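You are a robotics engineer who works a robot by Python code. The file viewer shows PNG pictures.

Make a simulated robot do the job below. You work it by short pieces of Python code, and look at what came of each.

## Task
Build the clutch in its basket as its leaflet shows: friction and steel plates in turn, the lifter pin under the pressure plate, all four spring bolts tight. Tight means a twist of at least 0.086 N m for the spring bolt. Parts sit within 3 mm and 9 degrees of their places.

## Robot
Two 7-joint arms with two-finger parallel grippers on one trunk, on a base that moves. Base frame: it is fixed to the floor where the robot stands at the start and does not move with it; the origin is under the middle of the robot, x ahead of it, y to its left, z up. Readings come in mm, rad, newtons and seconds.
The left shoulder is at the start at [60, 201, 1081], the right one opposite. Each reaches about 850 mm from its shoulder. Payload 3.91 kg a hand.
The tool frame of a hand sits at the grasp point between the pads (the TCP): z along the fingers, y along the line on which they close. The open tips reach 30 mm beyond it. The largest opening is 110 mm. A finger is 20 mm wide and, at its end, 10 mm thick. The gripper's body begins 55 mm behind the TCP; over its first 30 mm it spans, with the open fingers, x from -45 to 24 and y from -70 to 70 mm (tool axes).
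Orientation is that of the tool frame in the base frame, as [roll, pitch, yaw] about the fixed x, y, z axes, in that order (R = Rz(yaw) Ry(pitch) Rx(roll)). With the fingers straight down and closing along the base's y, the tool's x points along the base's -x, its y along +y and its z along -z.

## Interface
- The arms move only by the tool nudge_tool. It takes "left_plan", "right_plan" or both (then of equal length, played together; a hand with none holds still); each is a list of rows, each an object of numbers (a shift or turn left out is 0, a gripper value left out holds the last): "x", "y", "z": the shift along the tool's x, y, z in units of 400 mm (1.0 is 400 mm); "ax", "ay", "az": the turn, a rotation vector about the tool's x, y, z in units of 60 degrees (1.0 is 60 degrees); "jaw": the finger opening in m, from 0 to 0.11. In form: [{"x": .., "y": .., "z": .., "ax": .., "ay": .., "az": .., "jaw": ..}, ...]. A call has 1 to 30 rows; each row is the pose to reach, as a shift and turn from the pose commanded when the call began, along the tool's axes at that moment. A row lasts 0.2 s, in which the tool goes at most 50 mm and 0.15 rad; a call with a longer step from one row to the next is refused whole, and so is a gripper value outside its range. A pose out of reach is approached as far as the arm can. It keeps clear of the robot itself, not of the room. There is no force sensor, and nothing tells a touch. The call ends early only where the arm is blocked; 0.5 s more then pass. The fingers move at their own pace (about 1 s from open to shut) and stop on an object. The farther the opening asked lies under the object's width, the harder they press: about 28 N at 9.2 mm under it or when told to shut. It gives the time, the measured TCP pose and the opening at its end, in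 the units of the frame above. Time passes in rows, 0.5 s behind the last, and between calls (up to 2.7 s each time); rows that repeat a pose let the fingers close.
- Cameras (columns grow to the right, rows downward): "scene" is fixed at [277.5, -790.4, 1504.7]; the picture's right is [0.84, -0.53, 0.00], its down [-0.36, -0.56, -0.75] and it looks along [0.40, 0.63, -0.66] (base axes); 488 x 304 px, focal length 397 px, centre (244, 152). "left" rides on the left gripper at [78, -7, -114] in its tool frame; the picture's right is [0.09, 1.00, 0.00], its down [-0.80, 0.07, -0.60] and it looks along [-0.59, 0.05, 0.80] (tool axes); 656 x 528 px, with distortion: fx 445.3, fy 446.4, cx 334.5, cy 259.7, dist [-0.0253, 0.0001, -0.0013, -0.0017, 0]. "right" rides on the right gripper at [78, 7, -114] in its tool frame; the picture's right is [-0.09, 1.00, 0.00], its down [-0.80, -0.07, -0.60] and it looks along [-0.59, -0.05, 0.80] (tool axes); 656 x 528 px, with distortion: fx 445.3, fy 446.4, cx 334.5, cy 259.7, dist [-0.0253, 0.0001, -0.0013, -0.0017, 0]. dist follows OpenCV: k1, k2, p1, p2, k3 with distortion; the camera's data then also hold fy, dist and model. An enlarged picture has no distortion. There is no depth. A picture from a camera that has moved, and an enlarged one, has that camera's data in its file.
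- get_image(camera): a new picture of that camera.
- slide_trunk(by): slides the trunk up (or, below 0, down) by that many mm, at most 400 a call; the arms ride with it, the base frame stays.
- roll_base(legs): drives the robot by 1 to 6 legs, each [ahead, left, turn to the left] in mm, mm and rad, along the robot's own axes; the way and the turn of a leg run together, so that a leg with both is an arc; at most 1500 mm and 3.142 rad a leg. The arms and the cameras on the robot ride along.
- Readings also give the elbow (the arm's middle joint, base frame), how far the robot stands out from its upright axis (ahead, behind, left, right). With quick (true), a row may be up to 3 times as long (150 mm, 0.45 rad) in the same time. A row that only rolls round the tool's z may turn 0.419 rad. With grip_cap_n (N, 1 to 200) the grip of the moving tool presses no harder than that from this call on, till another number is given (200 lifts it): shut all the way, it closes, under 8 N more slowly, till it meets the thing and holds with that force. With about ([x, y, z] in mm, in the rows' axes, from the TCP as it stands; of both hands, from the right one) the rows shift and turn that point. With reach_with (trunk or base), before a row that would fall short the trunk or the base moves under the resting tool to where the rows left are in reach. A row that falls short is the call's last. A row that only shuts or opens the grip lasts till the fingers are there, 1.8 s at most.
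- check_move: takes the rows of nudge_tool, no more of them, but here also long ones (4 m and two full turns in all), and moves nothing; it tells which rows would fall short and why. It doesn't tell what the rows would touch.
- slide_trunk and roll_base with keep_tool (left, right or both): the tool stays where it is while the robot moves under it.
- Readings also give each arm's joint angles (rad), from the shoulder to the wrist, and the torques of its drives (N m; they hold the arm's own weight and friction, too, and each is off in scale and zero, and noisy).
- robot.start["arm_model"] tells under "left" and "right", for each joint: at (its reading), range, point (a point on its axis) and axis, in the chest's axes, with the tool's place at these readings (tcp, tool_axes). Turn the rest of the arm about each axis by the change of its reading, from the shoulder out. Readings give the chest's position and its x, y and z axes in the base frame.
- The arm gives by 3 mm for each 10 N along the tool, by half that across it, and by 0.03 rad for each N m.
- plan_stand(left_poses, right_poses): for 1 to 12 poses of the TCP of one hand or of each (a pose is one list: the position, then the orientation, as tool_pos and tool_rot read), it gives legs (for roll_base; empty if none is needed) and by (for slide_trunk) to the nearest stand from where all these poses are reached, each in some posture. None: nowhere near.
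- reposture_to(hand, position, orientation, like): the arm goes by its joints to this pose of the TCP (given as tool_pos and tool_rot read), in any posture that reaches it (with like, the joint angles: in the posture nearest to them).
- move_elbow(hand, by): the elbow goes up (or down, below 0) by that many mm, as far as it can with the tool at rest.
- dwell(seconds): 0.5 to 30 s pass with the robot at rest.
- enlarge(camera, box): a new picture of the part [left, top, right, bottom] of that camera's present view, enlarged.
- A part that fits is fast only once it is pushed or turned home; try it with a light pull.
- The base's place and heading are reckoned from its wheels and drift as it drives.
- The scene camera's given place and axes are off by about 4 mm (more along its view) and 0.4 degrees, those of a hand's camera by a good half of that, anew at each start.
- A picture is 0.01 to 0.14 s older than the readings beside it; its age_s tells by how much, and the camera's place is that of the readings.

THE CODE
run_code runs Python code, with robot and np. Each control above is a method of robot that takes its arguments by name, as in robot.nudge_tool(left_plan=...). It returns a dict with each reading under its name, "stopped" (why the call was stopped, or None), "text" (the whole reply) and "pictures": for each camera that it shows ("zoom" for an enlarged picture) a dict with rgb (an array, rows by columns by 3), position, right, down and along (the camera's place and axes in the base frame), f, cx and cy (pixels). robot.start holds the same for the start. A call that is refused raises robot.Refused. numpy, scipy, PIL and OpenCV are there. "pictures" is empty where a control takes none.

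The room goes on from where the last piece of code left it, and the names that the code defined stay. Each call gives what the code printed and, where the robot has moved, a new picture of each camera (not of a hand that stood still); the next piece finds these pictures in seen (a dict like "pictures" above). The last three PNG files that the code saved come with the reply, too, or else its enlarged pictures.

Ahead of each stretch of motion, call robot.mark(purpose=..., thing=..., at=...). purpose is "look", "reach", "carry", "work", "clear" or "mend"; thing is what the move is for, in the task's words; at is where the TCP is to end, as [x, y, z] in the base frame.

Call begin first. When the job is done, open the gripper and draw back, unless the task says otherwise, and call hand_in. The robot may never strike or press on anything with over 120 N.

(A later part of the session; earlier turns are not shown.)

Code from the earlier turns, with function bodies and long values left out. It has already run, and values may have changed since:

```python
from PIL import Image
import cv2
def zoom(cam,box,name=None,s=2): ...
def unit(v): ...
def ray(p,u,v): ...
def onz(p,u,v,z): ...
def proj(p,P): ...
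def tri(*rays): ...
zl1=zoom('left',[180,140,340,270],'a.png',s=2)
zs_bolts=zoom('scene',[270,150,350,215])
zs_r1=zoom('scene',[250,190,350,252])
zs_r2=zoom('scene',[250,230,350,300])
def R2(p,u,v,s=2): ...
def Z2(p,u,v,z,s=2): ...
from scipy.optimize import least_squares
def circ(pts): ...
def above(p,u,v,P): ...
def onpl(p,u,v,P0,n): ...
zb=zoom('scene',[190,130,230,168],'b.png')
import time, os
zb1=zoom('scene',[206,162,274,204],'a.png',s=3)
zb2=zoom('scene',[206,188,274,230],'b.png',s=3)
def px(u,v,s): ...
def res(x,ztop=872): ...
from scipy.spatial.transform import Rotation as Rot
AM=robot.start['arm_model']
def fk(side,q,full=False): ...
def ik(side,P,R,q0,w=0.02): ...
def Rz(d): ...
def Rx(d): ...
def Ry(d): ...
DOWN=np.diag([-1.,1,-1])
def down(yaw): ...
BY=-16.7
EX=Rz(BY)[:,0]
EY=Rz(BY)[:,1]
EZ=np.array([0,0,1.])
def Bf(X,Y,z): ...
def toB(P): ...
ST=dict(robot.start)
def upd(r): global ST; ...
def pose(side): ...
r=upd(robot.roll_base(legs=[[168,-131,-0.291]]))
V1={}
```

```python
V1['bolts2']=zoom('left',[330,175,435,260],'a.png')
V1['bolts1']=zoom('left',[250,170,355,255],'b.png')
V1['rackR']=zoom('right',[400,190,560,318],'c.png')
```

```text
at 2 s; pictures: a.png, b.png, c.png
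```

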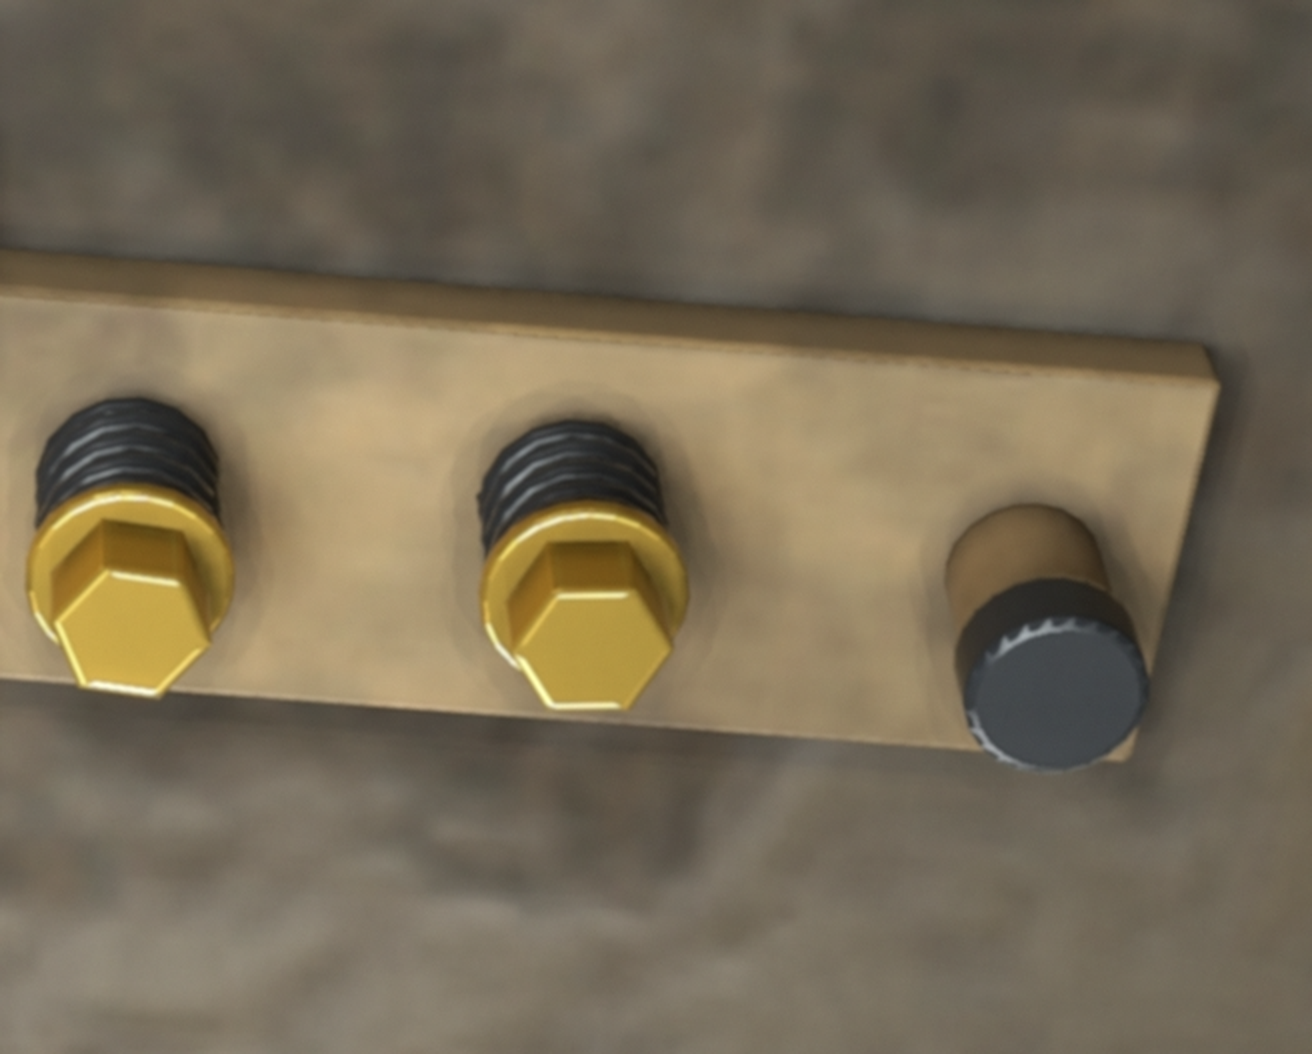

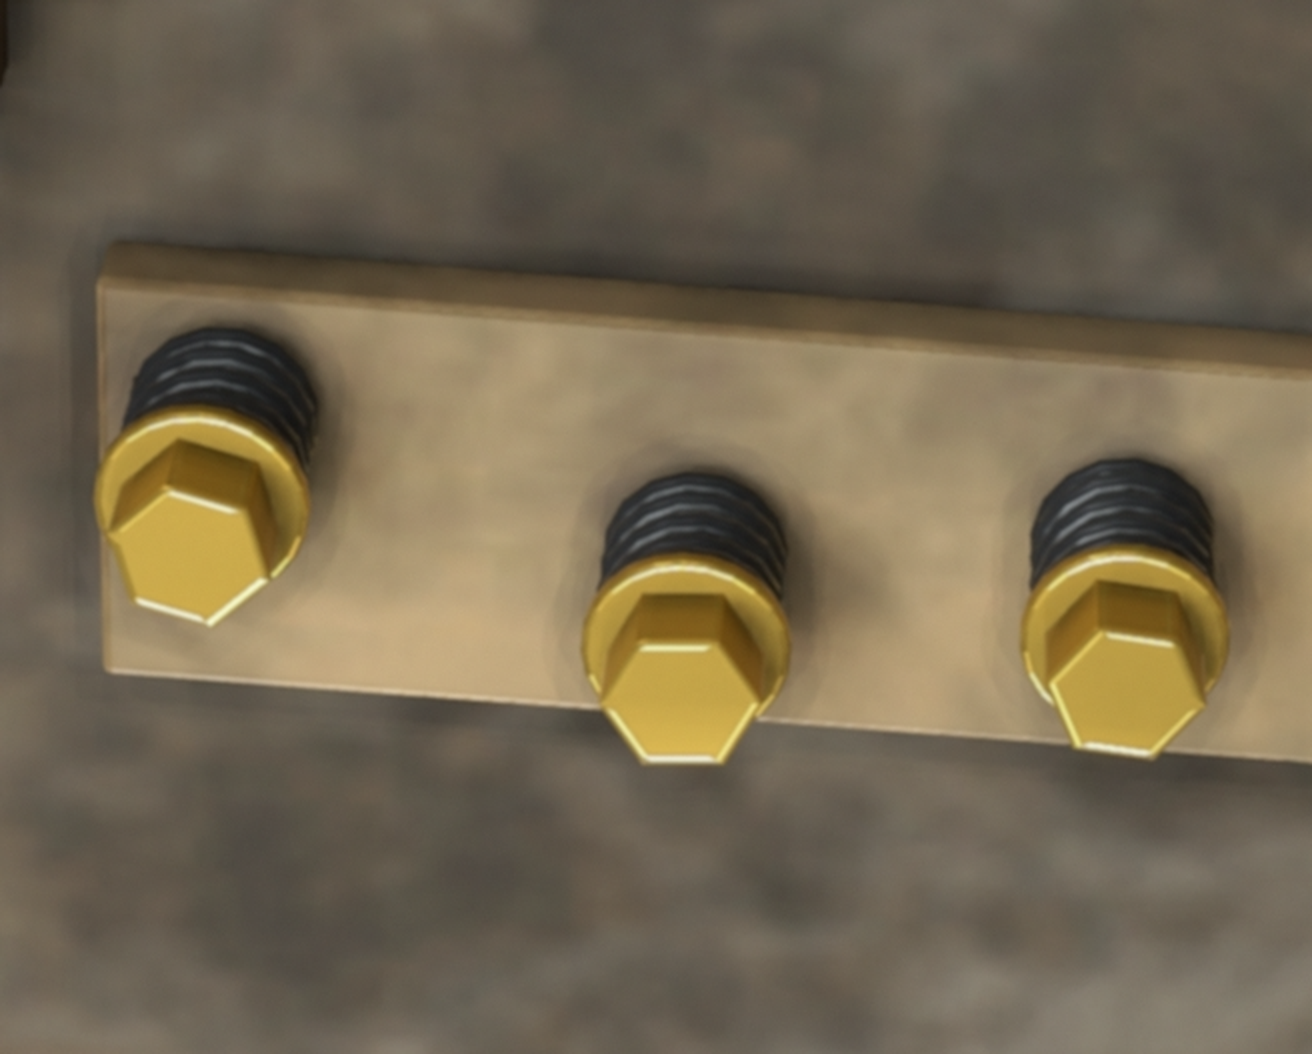

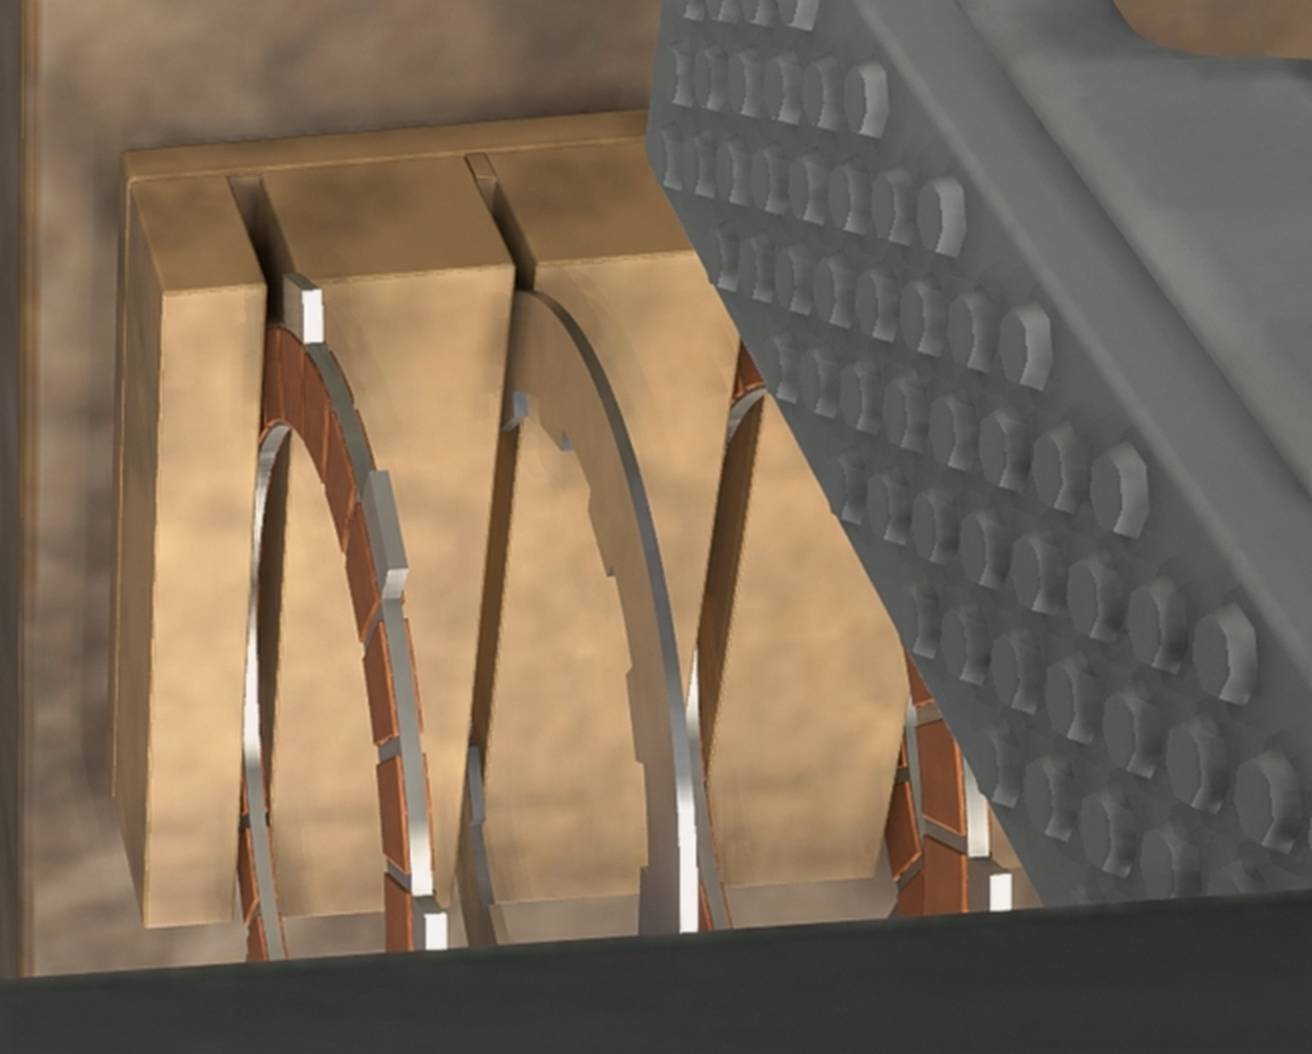

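```python
src=r'''
from scipy.ndimage import map_coordinates, gaussian_filter
def _arc(r,a0,a1,z,n,c=(0,0)):
    a=a0+(np.arange(n)+.5)/n*(a1-a0)
    return np.c_[c[0]+r*np.cos(a),c[1]+r*np.sin(a),np.full(n,float(z)),-np.sin(a),np.cos(a),np.zeros(n)]
def _seg(p,q,n):
    p=np.array(p,float);q=np.array(q,float);t=((np.arange(n)+1)/(n+1))[:,None]
    return np.c_[p+t*(q-p),np.tile((q-p)/np.linalg.norm(q-p),(n,1))]
def _rep(E,n,off=0):
    out=[]
    for k in range(n):
        a=off+2*np.pi*k/n;c,s=np.cos(a),np.sin(a);R=np.array([[c,-s,0],[s,c,0],[0,0,1]])
        out.append(np.c_[E[:,:3]@R.T,E[:,3:]@R.T])
    return np.vstack(out)
def _fold(P,n,off=0):
    r=np.hypot(P[...,0],P[...,1]);a=np.arctan2(P[...,1],P[...,0])-off
    a=(a+np.pi/n)%(2*np.pi/n)-np.pi/n
    return r,r*np.cos(a),np.abs(r*np.sin(a)),P[...,2]
def _toothed(r0,r1,w,n,zs,vert=None,na=5,nt=4):
    # circle r0 with flat-ended teeth (or notches) out to x=r1, width w
    E=[];h=w/2;x0=np.sqrt(r0*r0-h*h);a=np.arcsin(h/r0)
    for z in zs:
        E+=[_arc(r0,a+.01,2*np.pi/n-a-.01,z,na),_seg((r1,-h,z),(r1,h,z),nt),_seg((x0,h,z),(r1,h,z),2),_seg((x0,-h,z),(r1,-h,z),2)]
    if vert:
        for s in(-h,h): E.append(_seg((r1,s,vert[0]),(r1,s,vert[1]),vert[2]))
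    return _rep(np.vstack(E),n)
class Basket:
    d=dict(ri=57.,ro=61.3,sw=14.,h=25.,rs=8.5,rk=10.5,kw=3.7,hs=14.,rh=3.5)
    @staticmethod
    def edges(d):
        E=[];h=d['sw']/2
        for r in(d['ri'],d['ro']):
            a=np.arcsin(h/r);x=np.sqrt(r*r-h*h)
            E+=[_arc(r,a+.02,np.pi/4-a-.02,d['h'],9),_arc(r,a+.02,np.pi/4-a-.02,0,9)]
            for s in(-h,h):E.append(_seg((x,s,0),(x,s,d['h']),6))
        for s in(-h,h):
            for z in(0,d['h']):E.append(_seg((np.sqrt(d['ri']**2-h*h),s,z),(np.sqrt(d['ro']**2-h*h),s,z),2))
        return np.vstack([_rep(np.vstack(E),8),_toothed(d['rs'],d['rk'],d['kw'],4,[0,d['hs']],(0,d['hs'],4),4,2),_arc(d['rh'],0,2*np.pi,d['hs'],12)])
    @staticmethod
    def inside(d,P,m):
        r,x,y,z=_fold(P,8);a=(r>d['ri']+m)&(r<d['ro']-m)&(y>d['sw']/2+m)&(z<d['h']-m)&(z>-1)
        r,x,y,z=_fold(P,4);b=((r<d['rs']-m)|((x<d['rk']-m)&(y<d['kw']/2-m)))&(z<d['hs']-m)&(z>-1)
        return a|b|((r<d['ro']-m)&(z<-m)&(z>-12))
class Hub:
    d=dict(rf=53.5,hf=3.,ri=35.,rr=38.8,rt=41.7,tw=9.,h=21.,R=26.,rp=5.,hp=37.,rh=3.,rb=15.,hb=13.,rs=9.,rk=10.8,kw=4.7,hw=3.)
    @staticmethod
    def edges(d):
        c=(d['R'],0)
        return np.vstack([_arc(d['rf'],0,2*np.pi,d['hf'],90),_toothed(d['rr'],d['rt'],d['tw'],12,[d['hf'],d['h']],(d['hf'],d['h'],4),4,3),
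          _arc(d['ri'],0,2*np.pi,d['h'],60),_arc(d['ri'],0,2*np.pi,d['hw'],40),_arc(d['rb'],0,2*np.pi,d['hb'],24),_toothed(d['rs'],d['rk'],d['kw'],4,[d['hb']],None,4,2),
          _rep(_arc(d['rh'],0,2*np.pi,d['hp'],14,c),4,np.pi/4)])
    @staticmethod
    def inside(d,P,m):
        r,x,y,z=_fold(P,12);a=(r>d['ri']+m)&((r<d['rr']-m)|((x<d['rt']-m)&(y<d['tw']/2-m)))&(z<d['h']-m)&(z>0)
        a|=(r<d['rf']-m)&(r>11)&(z<d['hf']-m)&(z>m)|((r<d['rb']-m)&(r>11)&(z<d['hb']-m)&(z>0))
        r,x,y,z=_fold(P,4,np.pi/4);return a|((np.hypot(x-d['R'],y)<d['rp']+.3)&(z<d['hp']-m)&(z>0))
class Fric:
    d=dict(ro=56.,ri=44.,rt=62.5,tw=12.,t=3.)
    @staticmethod
    def edges(d):
        return np.vstack([_toothed(d['ro'],d['rt'],d['tw'],8,[0,d['t']],None,10,4),_arc(d['ri'],0,2*np.pi,0,80),_arc(d['ri'],0,2*np.pi,d['t'],80)])
    @staticmethod
    def inside(d,P,m):
        m=min(m,.15);r,x,y,z=_fold(P,8);return (r>d['ri']+m)&((r<d['ro']-m)|((x<d['rt']-m)&(y<d['tw']/2-m)))&(z>m)&(z<d['t']-m)
class Steel:
    # x axis through a notch (a hub tooth's place)
    d=dict(ro=54.,ri=39.8,rn=42.7,nw=11.,t=2.)
    @staticmethod
    def edges(d):
        return np.vstack([_toothed(d['ri'],d['rn'],d['nw'],12,[0,d['t']],None,4,4),_arc(d['ro'],0,2*np.pi,0,100),_arc(d['ro'],0,2*np.pi,d['t'],100)])
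    @staticmethod
    def inside(d,P,m):
        m=min(m,.15);r,x,y,z=_fold(P,12);return (r<d['ro']-m)&(r>d['ri']+m)&~((x<d['rn']+m)&(y<d['nw']/2+m))&(z>m)&(z<d['t']-m)
class Grip:
    d=dict(w=110.)
    @staticmethod
    def inside(d,P,m):
        x,y,z=P[...,0],np.abs(P[...,1]),P[...,2];w=d['w']/2;th=np.where(z>14,11,17.5)
        return ((np.abs(x)<10.8)&(y>w-.6)&(y<w+th)&(z<30.8)&(z>-60))|((x<26)&(x>-46)&(y<60)&(z<-53)&(z>-125))|((np.abs(x)<14)&(y>w-2)&(y<w+19)&(z<-38)&(z>-60))
class Box:
    @staticmethod
    def inside(d,P,m): return np.all((P>np.array(d['lo']))&(P<np.array(d['hi'])),-1)
def visible(p,W,occ,L=260,m=.25):
    o=np.array(p['position'],float);D=o-W;dist=np.linalg.norm(D,axis=1);D/=dist[:,None]
    ts=np.r_[np.arange(.5,6,.25),np.arange(6,70,.8),np.arange(70,L,1.5)];vis=np.ones(len(W),bool)
    for cls,d,P0,R0 in occ:
        idx=np.where(vis)[0]
        if cls is Grip and np.linalg.norm(P0-o)<200:
            Q=o-D[idx,None,:]*np.arange(40,230,1.)[None,:,None];ok=np.arange(40,230,1.)[None,:]<dist[idx,None]
        else: Q=W[idx,None,:]+D[idx,None,:]*ts[None,:,None];ok=ts[None,:]<dist[idx,None]-30
        vis[idx]&=~(cls.inside(d,(Q-P0)@R0,m)&ok).any(1)
    return vis
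def _img(p):
    if '_g' not in p: p['_g']=np.stack([gaussian_filter(np.sqrt(p['rgb'][...,c].astype(float)+8)*22,.8) for c in range(3)])
    return p['_g']
def search(p,uv,n,rng,pol=None):
    g=_img(p);s=np.arange(-rng-1,rng+1.01,.25);t=np.stack([-n[:,1],n[:,0]],1);prof=0
    for k in(-1.5,0,1.5):
        X=uv[:,None,:]+n[:,None,:]*s[None,:,None]+k*t[:,None,:]
        prof=prof+np.stack([map_coordinates(g[c],[X[...,1],X[...,0]],order=1,mode='nearest') for c in range(3)])/3
    G=np.sqrt(((prof[:,:,4:]-prof[:,:,:-4])**2).mean(0));s=s[2:-2]
    pk=np.zeros_like(G);mid=(G[:,1:-1]>=G[:,:-2])&(G[:,1:-1]>G[:,2:]);pk[:,1:-1]=G[:,1:-1]*mid
    sc=np.sqrt(pk)*np.exp(-.5*(s/(rng*.8))**2);i=sc.argmax(1);a=np.arange(len(i));i=np.clip(i,1,len(s)-2)
    y0,y1,y2=G[a,i-1],G[a,i],G[a,i+1];off=np.clip(.5*(y0-y2)/np.minimum(y0-2*y1+y2,-1e-6),-1,1)
    return s[i]+off*.25,pk[a,i]
def fit(cls,views,P,R,free='xyzr',dims=(),d=None,occ=(),rngs=(3,2,1.2,.7,.5),thr=3.5,prior=None,draw=None,mask=None,camfree=None,verbose=True):
    """free: x,y,z shift (base), r turn about own z, t tilt. rngs in mm. views: list of pictures"""
    d=dict(d or cls.d);P=np.array(P,float);R=np.array(R,float);P0=P.copy();R0=R.copy()
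    ids=[i for i,c in enumerate('xyzttr') if c in free];dims=list(dims)
    def app(x):
        v=np.zeros(6);v[ids]=x[:len(ids)];dd=dict(d)
        for k,nm in enumerate(dims):dd[nm]=d[nm]+x[len(ids)+k]
        return P+v[:3],R@Rot.from_rotvec(v[3:]/50).as_matrix(),dd
    for it,rg in enumerate(rngs):
        E=cls.edges(d);W=E[:,:3]@R.T+P;T=E[:,3:]@R.T;M=[]
        for p in views:
            uv=proj(p,W);H,Wd=p['rgb'].shape[:2];dep=(W-p['position'])@p['along'];ppm=p['f']/np.median(dep)
            ok=(uv[:,0]>4)&(uv[:,0]<Wd-5)&(uv[:,1]>4)&(uv[:,1]<H-5)&(dep>20)
            if mask is not None: ok&=mask(E,W)
            t=proj(p,W+T*.1)-uv;ln=np.linalg.norm(t,axis=1);ok&=ln>.1*ppm*.2
            idx=np.where(ok)[0]
            if len(idx): idx=idx[visible(p,W[idx],[(cls,d,P,R)]+list(occ)+list(p.get('occ',[])))]
            if len(idx)==0: M.append(None);continue
            n=np.stack([-t[idx,1],t[idx,0]],1)/ln[idx,None]
            s,g=search(p,uv[idx],n,max(rg*ppm,2));k=g>thr
            M.append((p,idx[k],n[k],(uv[idx]+n*s[:,None])[k],np.minimum(1,g[k]/12)**.5/ppm*min(1,(ppm/4))**.5,idx))
        def f(x):
            Pp,Rr,dd=app(x);W=(cls.edges(dd) if dims else E)[:,:3]@Rr.T+Pp
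            out=[((proj(m[0],W[m[1]])-m[3])*m[2]).sum(1)*m[4] for m in M if m and len(m[1])]
            out.append(x*.02)
            if prior: out.append(prior(Pp,Rr))
            return np.concatenate(out)
        s=least_squares(f,np.zeros(len(ids)+len(dims)),loss='cauchy',f_scale=max(.12,rg*.25),diff_step=None,max_nfev=25)
        P,R,d=app(s.x)
    res=f(np.zeros(len(s.x)));J=s.jac;sd=np.sqrt(np.diag(np.linalg.inv(J.T@J+1e-9*np.eye(J.shape[1]))))*.15
    if verbose: print(cls.__name__,'P',P,'rpy',Rot.from_matrix(R).as_euler('xyz',degrees=True),'n',[len(m[1]) if m else 0 for m in M],'med %.2f in %.2f'%(np.median(np.abs(res)),(np.abs(res)<.25).mean()),'sd',sd[:len(ids)],{k:round(d[k],2) for k in dims})
    if draw:
        W=cls.edges(d)[:,:3]@R.T+P
        for m,nm in zip(M,draw):
            if m and nm: show(m[0],nm,[W[m[5]]])
    return P,R,d
def show(p,name,Ws=(),s=None):
    s=s or (2 if p['rgb'].shape[1]>500 else 3)
    im=np.ascontiguousarray(cv2.resize(p['rgb'].astype(np.uint8),None,fx=s,fy=s,interpolation=cv2.INTER_CUBIC))
    for W,c in zip(Ws,[(255,0,0),(0,255,0),(0,200,255),(255,0,255),(255,255,0)]*3):
        if len(W)==0: continue
        for u,v in proj(p,W):
            if abs(u)<5000 and abs(v)<5000: cv2.circle(im,(int(((u+.5)*s-.5)*16),int(((v+.5)*s-.5)*16)),26,c,-1,cv2.LINE_AA,4)
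    Image.fromarray(im).save(name)
def pts(cls,P,R,p=None,d=None,occ=()):
    d=d or cls.d;W=cls.edges(d)[:,:3]@R.T+P
    return W if p is None else W[visible(p,W,[(cls,d,P,R)]+list(occ)+list(p.get('occ',[])))]
'''
open('fitlib.py','w').write(src); exec(src)
t0=time.time()
Pb_s,Rb_s,db=fit(Basket,[zb1,zb2],[592.25,-274.9,847],Rz(-16.7),'xyr',dims=['ri','ro','sw','h','rs','rk','kw','hs','rh'],rngs=(1,.7,.5),draw=['a.png'])
gl=[(Grip,dict(w=110),*V1['pose'])]
for k in ('rack','bk','hub','pp','bolts','bolts1','bolts2'): V1[k]['occ']=gl
P0=Z2(V1['bk'],645,520,861)-[0,0,14];print(P0)
fit(Basket,[V1['bk']],P0,Rz(-16.7),'xyzr',d=db,draw=['b.png'])
print(time.time()-t0)
```

```text
Basket P [ 592.02 -275.11  847.  ] rpy [  0.     0.   -16.75] n [384, 237] med 0.08 in 0.92 sd [0.03 0.05 0.02] {'ri': np.float64(57.04), 'ro': np.float64(61.45), 'sw': np.float64(14.01), 'h': np.float64(25.2), 'rs': np.float64(8.47), 'rk': np.float64(10.53), 'kw': np.float64(3.84), 'hs': np.float64(14.39), 'rh': np.float64(3.54)}
[ 586.23 -278.11  847.  ]
Basket P [ 586.75 -278.1   844.98] rpy [  0.     0.   -16.78] n [431] med 0.10 in 0.82 sd [0.04 0.02 0.13 0.03] {}
3.6992666721343994
at 2 s; pictures: a.png, b.png
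```

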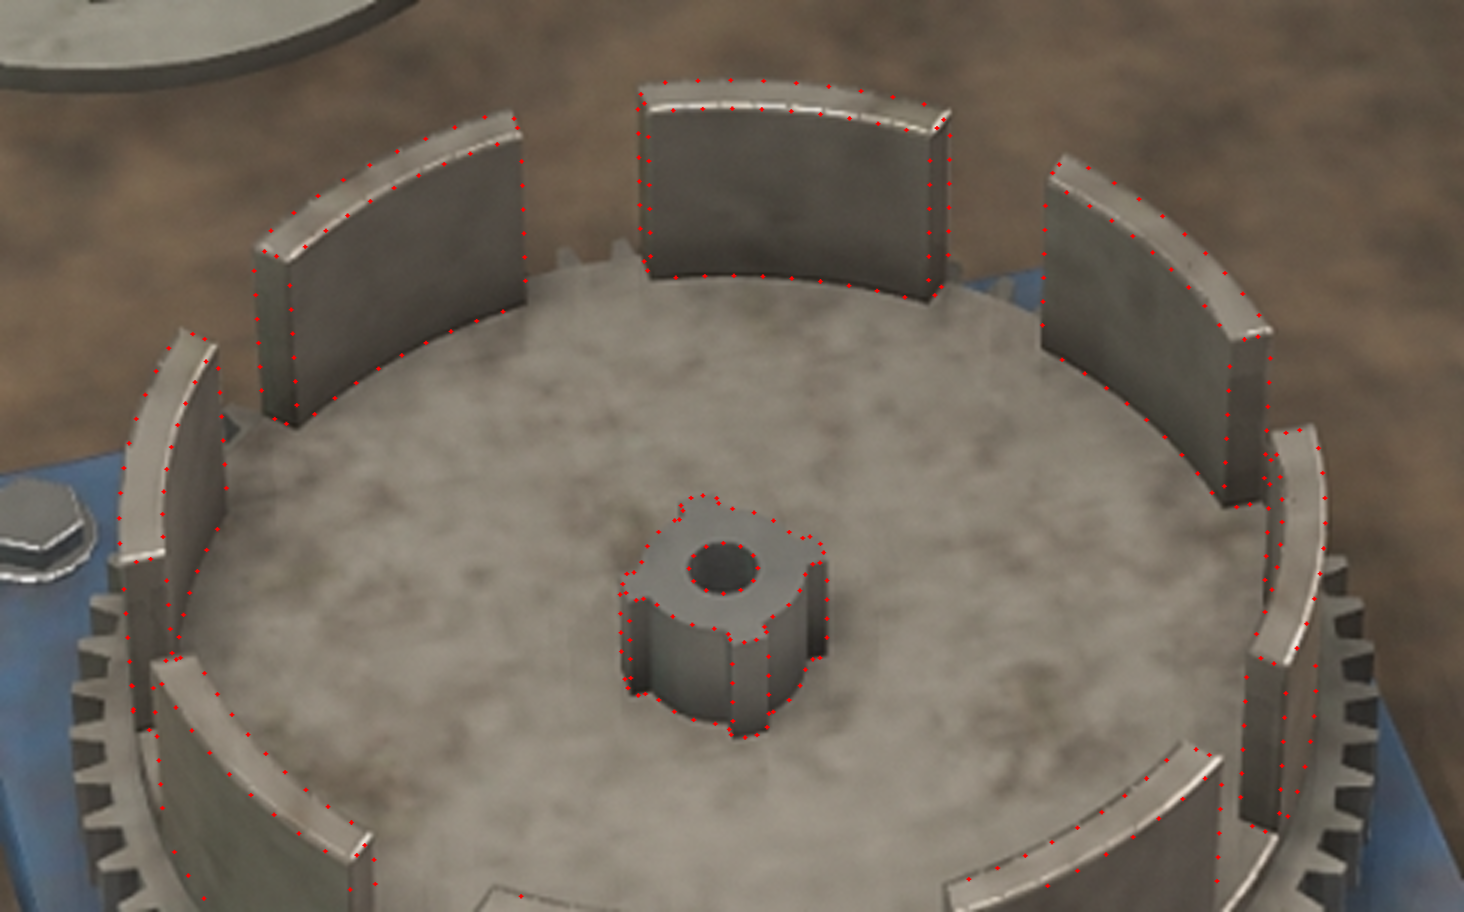

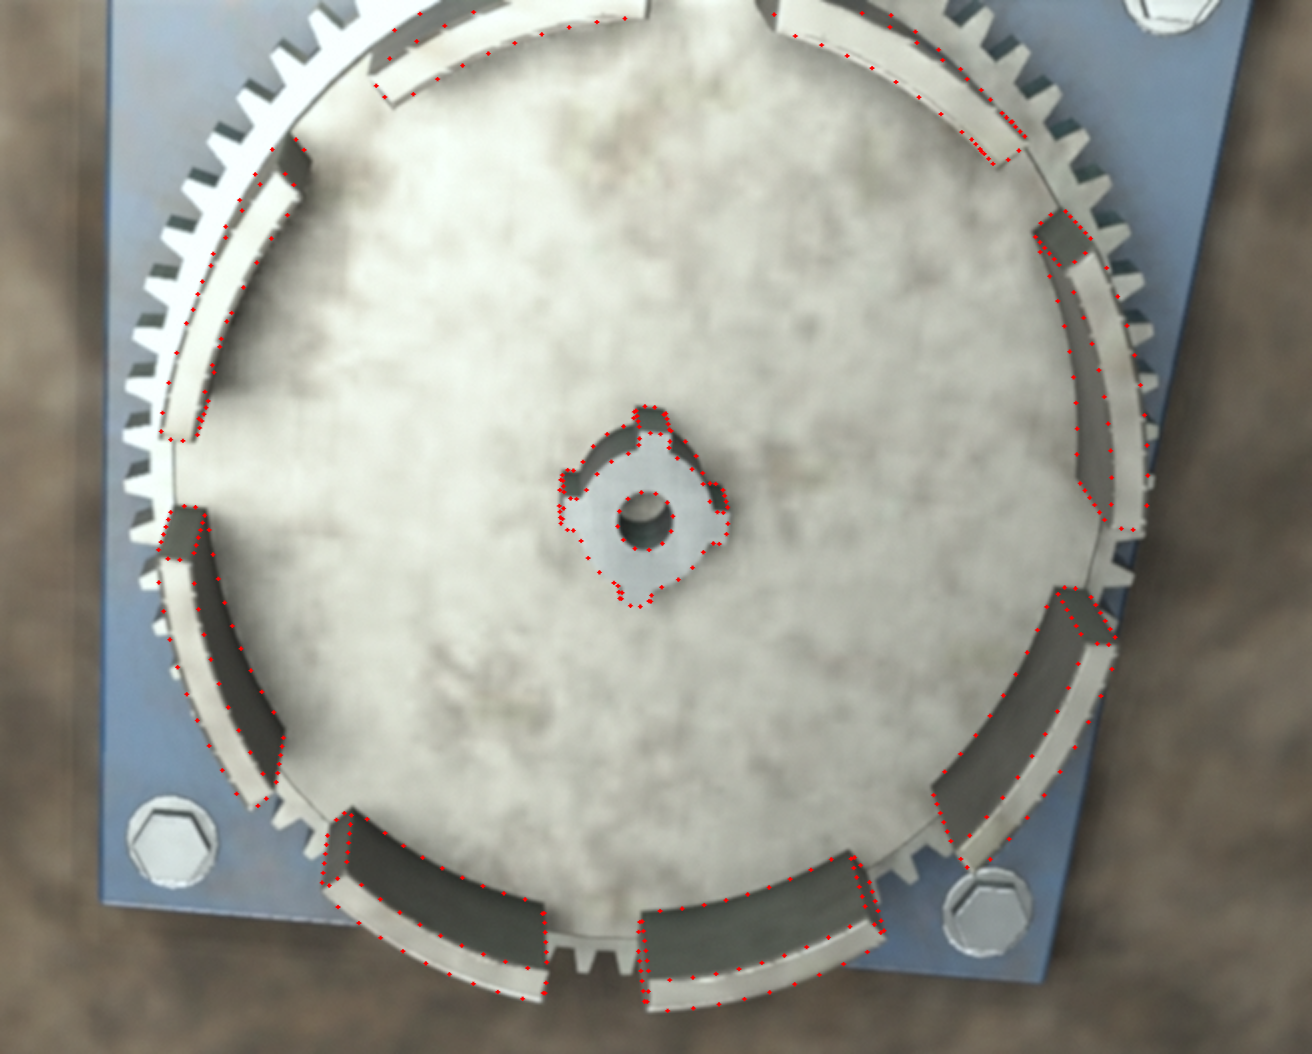

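```python
Basket.d={k:float(v) for k,v in db.items()}
Ph0,Rh0,dh=fit(Hub,[zl1],[616.4,-90.4,816],Rz(3.3),'xyr',dims=['rf','ri','rr','rt','tw','h','R','hp','rh','rb','hb','rs','rk','kw','hw'],rngs=(1.2,.8,.5),draw=['a.png'])
zh2=zb
Phs,Rhs,dh2=fit(Hub,[zh2],[620.2,-89,816],Rz(3.3),'xyr',dims=['rf','ri','rr','rt','tw','h','R','hp','rh','rb','hb','rs','rk','kw','hw'],rngs=(1.2,.8,.5),draw=['b.png'])
P0=np.mean([Z2(V1['hub'],*q,851) for q in [(597,437),(1002,326),(962,716),(580,814)]],0)-[0,0,37]; print(P0)
Ph1,Rh1,dh3=fit(Hub,[V1['hub']],P0,Rz(3.3),'xyr',dims=['rf','ri','rr','rt','tw','h','R','hp','rh','rb','hb','rs','rk','kw','hw'],rngs=(1.2,.8,.5),draw=['c.png'])
```

```text
Hub P [617.07 -90.73 816.  ] rpy [0.   0.   3.23] n [478] med 0.05 in 0.98 sd [0.04 0.02 0.03] {'rf': np.float64(53.52), 'ri': np.float64(35.28), 'rr': np.float64(38.96), 'rt': np.float64(41.92), 'tw': np.float64(8.88), 'h': np.float64(19.97), 'R': np.float64(25.93), 'hp': np.float64(36.09), 'rh': np.float64(2.78), 'rb': np.float64(15.02), 'hb': np.float64(11.96), 'rs': np.float64(8.7), 'rk': np.float64(10.83), 'kw': np.float64(4.72), 'hw': np.float64(3.39)}
Hub P [620.62 -88.3  816.  ] rpy [0.   0.   3.32] n [433] med 0.04 in 0.99 sd [0.02 0.04 0.04] {'rf': np.float64(53.98), 'ri': np.float64(35.71), 'rr': np.float64(39.3), 'rt': np.float64(42.38), 'tw': np.float64(8.91), 'h': np.float64(20.11), 'R': np.float64(26.2), 'hp': np.float64(36.13), 'rh': np.float64(2.78), 'rb': np.float64(15.1), 'hb': np.float64(11.99), 'rs': np.float64(8.87), 'rk': np.float64(11.04), 'kw': np.float64(4.95), 'hw': np.float64(2.88)}
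[616.47 -88.14 814.  ]
Hub P [616.81 -87.6  814.  ] rpy [0.   0.   3.18] n [470] med 0.05 in 0.98 sd [0.02 0.03 0.03] {'rf': np.float64(53.95), 'ri': np.float64(35.68), 'rr': np.float64(39.28), 'rt': np.float64(42.27), 'tw': np.float64(8.9), 'h': np.float64(19.99), 'R': np.float64(26.19), 'hp': np.float64(36.05), 'rh': np.float64(2.93), 'rb': np.float64(15.12), 'hb': np.float64(11.99), 'rs': np.float64(8.86), 'rk': np.float64(10.98), 'kw': np.float64(4.86), 'hw': np.float64(3.22)}
at 2 s; pictures: a.png, b.png, c.png
```

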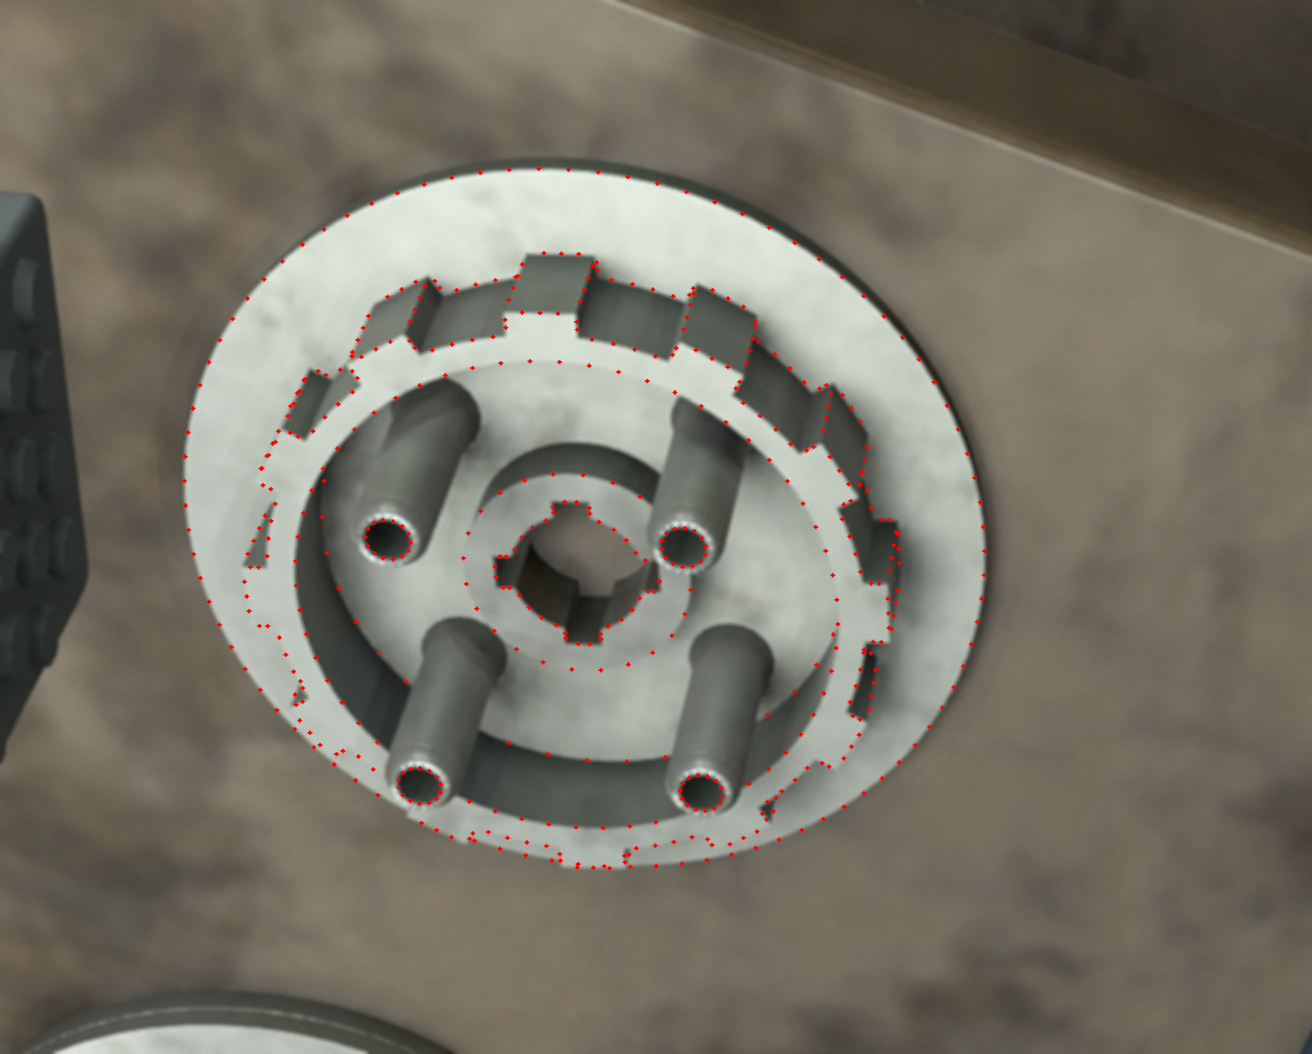

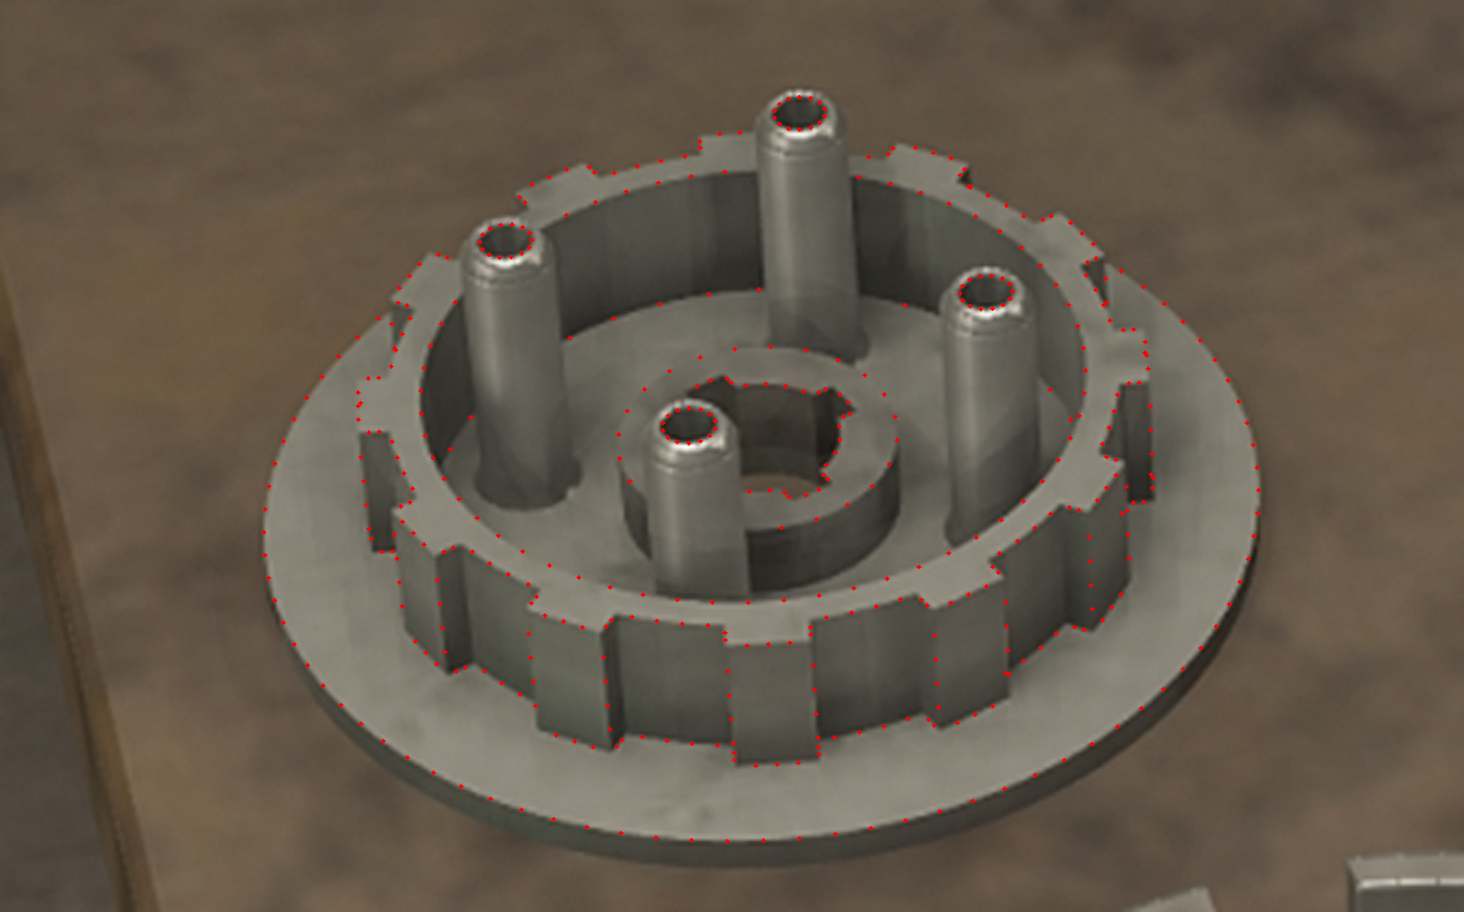

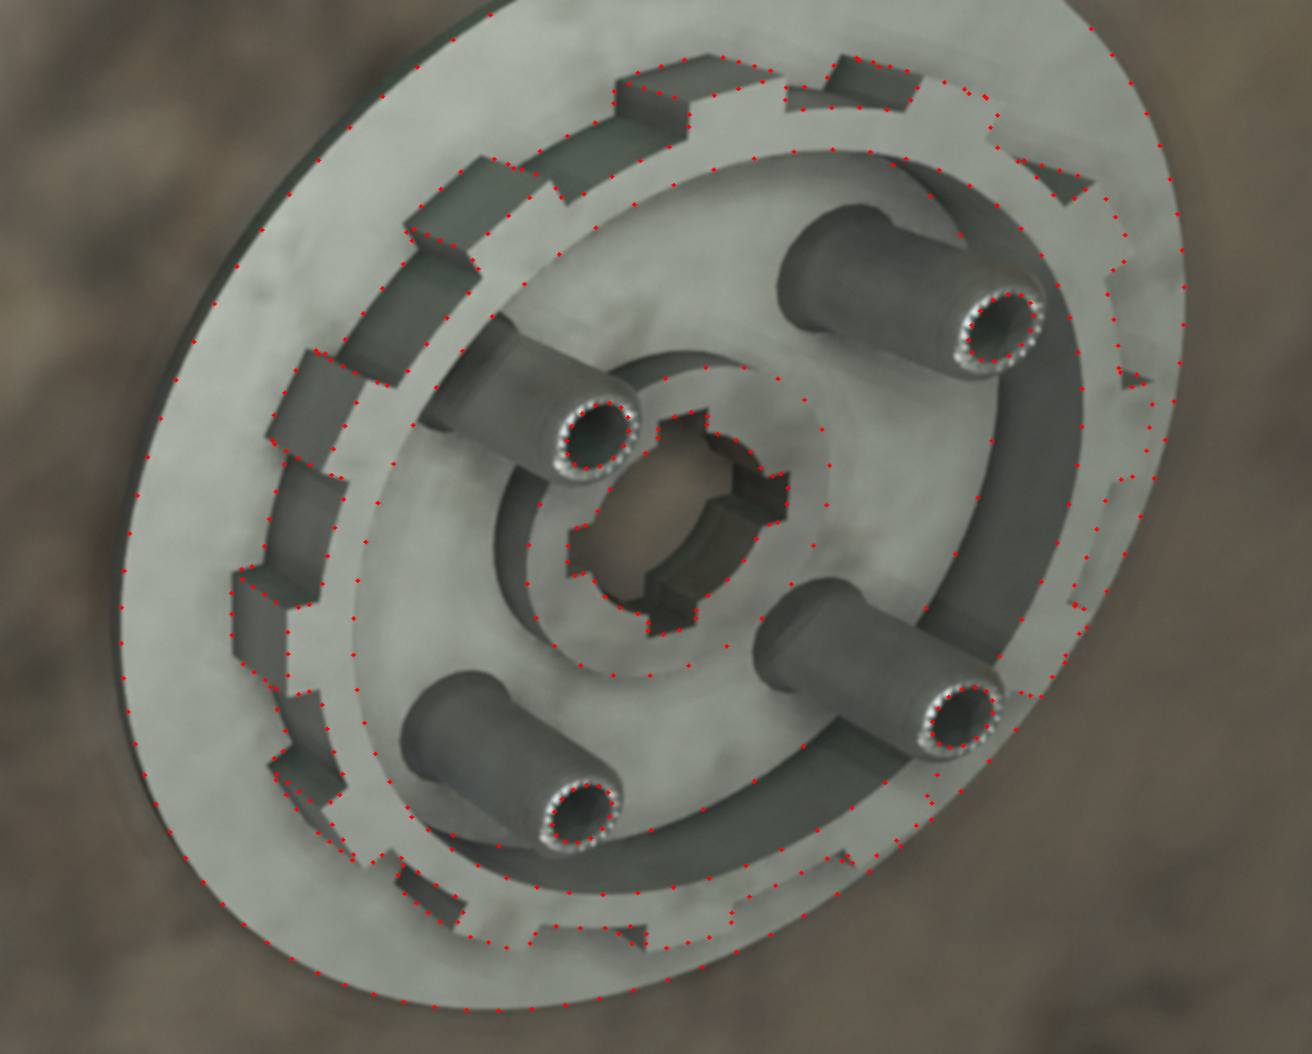

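```python
Hub.d=dict(rf=53.7,hf=3.,ri=35.45,rr=39.1,rt=42.1,tw=8.9,h=20.,R=26.05,rp=5.,hp=36.,rh=2.8,rb=15.05,hb=12.,rs=8.8,rk=10.95,kw=4.8,hw=3.)
RK=Rz(BY)@Rx(90)
Ar=np.array([540.88,-515.46,818])
rackS=(Box,dict(lo=[0,0,0],hi=[100,142,32.6]),Ar,Rz(BY))
f1=fit(Fric,[zs_r2],Ar+EX*50.2+EY*17+EZ*63.3,RK@Rz(22.5),'xytr',dims=['ro','ri','rt','tw','t'],occ=[rackS],rngs=(2,1.2,.8,.5),draw=['a.png'])
print((f1[0]-Ar)@Rz(BY))
s5=fit(Steel,[zs_r1],Ar+EX*50.2+EY*130.5+EZ*63.3,RK,'xytr',dims=['ro','ri','rn','nw','t'],occ=[rackS],rngs=(3,2,1.2,.8,.5),draw=['b.png'])
s2=fit(Steel,[zs_r2],Ar+EX*50.2+EY*45+EZ*63.3,RK,'xytr',dims=['ro','ri','rn','nw','t'],occ=[rackS,(Fric,f1[2],f1[0],f1[1])],rngs=(3,2,1.2,.8,.5),draw=['c.png'])
print((s5[0]-Ar)@Rz(BY),(s2[0]-Ar)@Rz(BY))
```

```text
Fric P [ 593.74 -513.52  881.3 ] rpy [ 89.72 -22.53 -16.6 ] n [243] med 0.05 in 0.95 sd [0.04 0.05 0.05 0.04 0.07] {'ro': np.float64(55.73), 'ri': np.float64(43.56), 'rt': np.float64(61.29), 'tw': np.float64(12.06), 't': np.float64(2.11)}
[50.08 17.05 63.3 ]
Steel P [ 623.77 -408.51  881.3 ] rpy [ 88.94  -0.14 -16.67] n [294] med 0.10 in 0.78 sd [0.04 0.06 0.08 0.07 0.14] {'ro': np.float64(54.95), 'ri': np.float64(39.24), 'rn': np.float64(41.76), 'nw': np.float64(10.08), 't': np.float64(0.0)}
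Steel P [ 599.23 -489.89  881.3 ] rpy [ 88.39  -0.01 -17.3 ] n [296] med 0.18 in 0.59 sd [0.06 0.05 0.08 0.08 0.11] {'ro': np.float64(54.96), 'ri': np.float64(39.24), 'rn': np.float64(42.18), 'nw': np.float64(9.93), 't': np.float64(-0.0)}
[ 48.66 126.25  63.3 ] [48.54 41.26 63.3 ]
at 2 s; pictures: a.png, b.png, c.png
```

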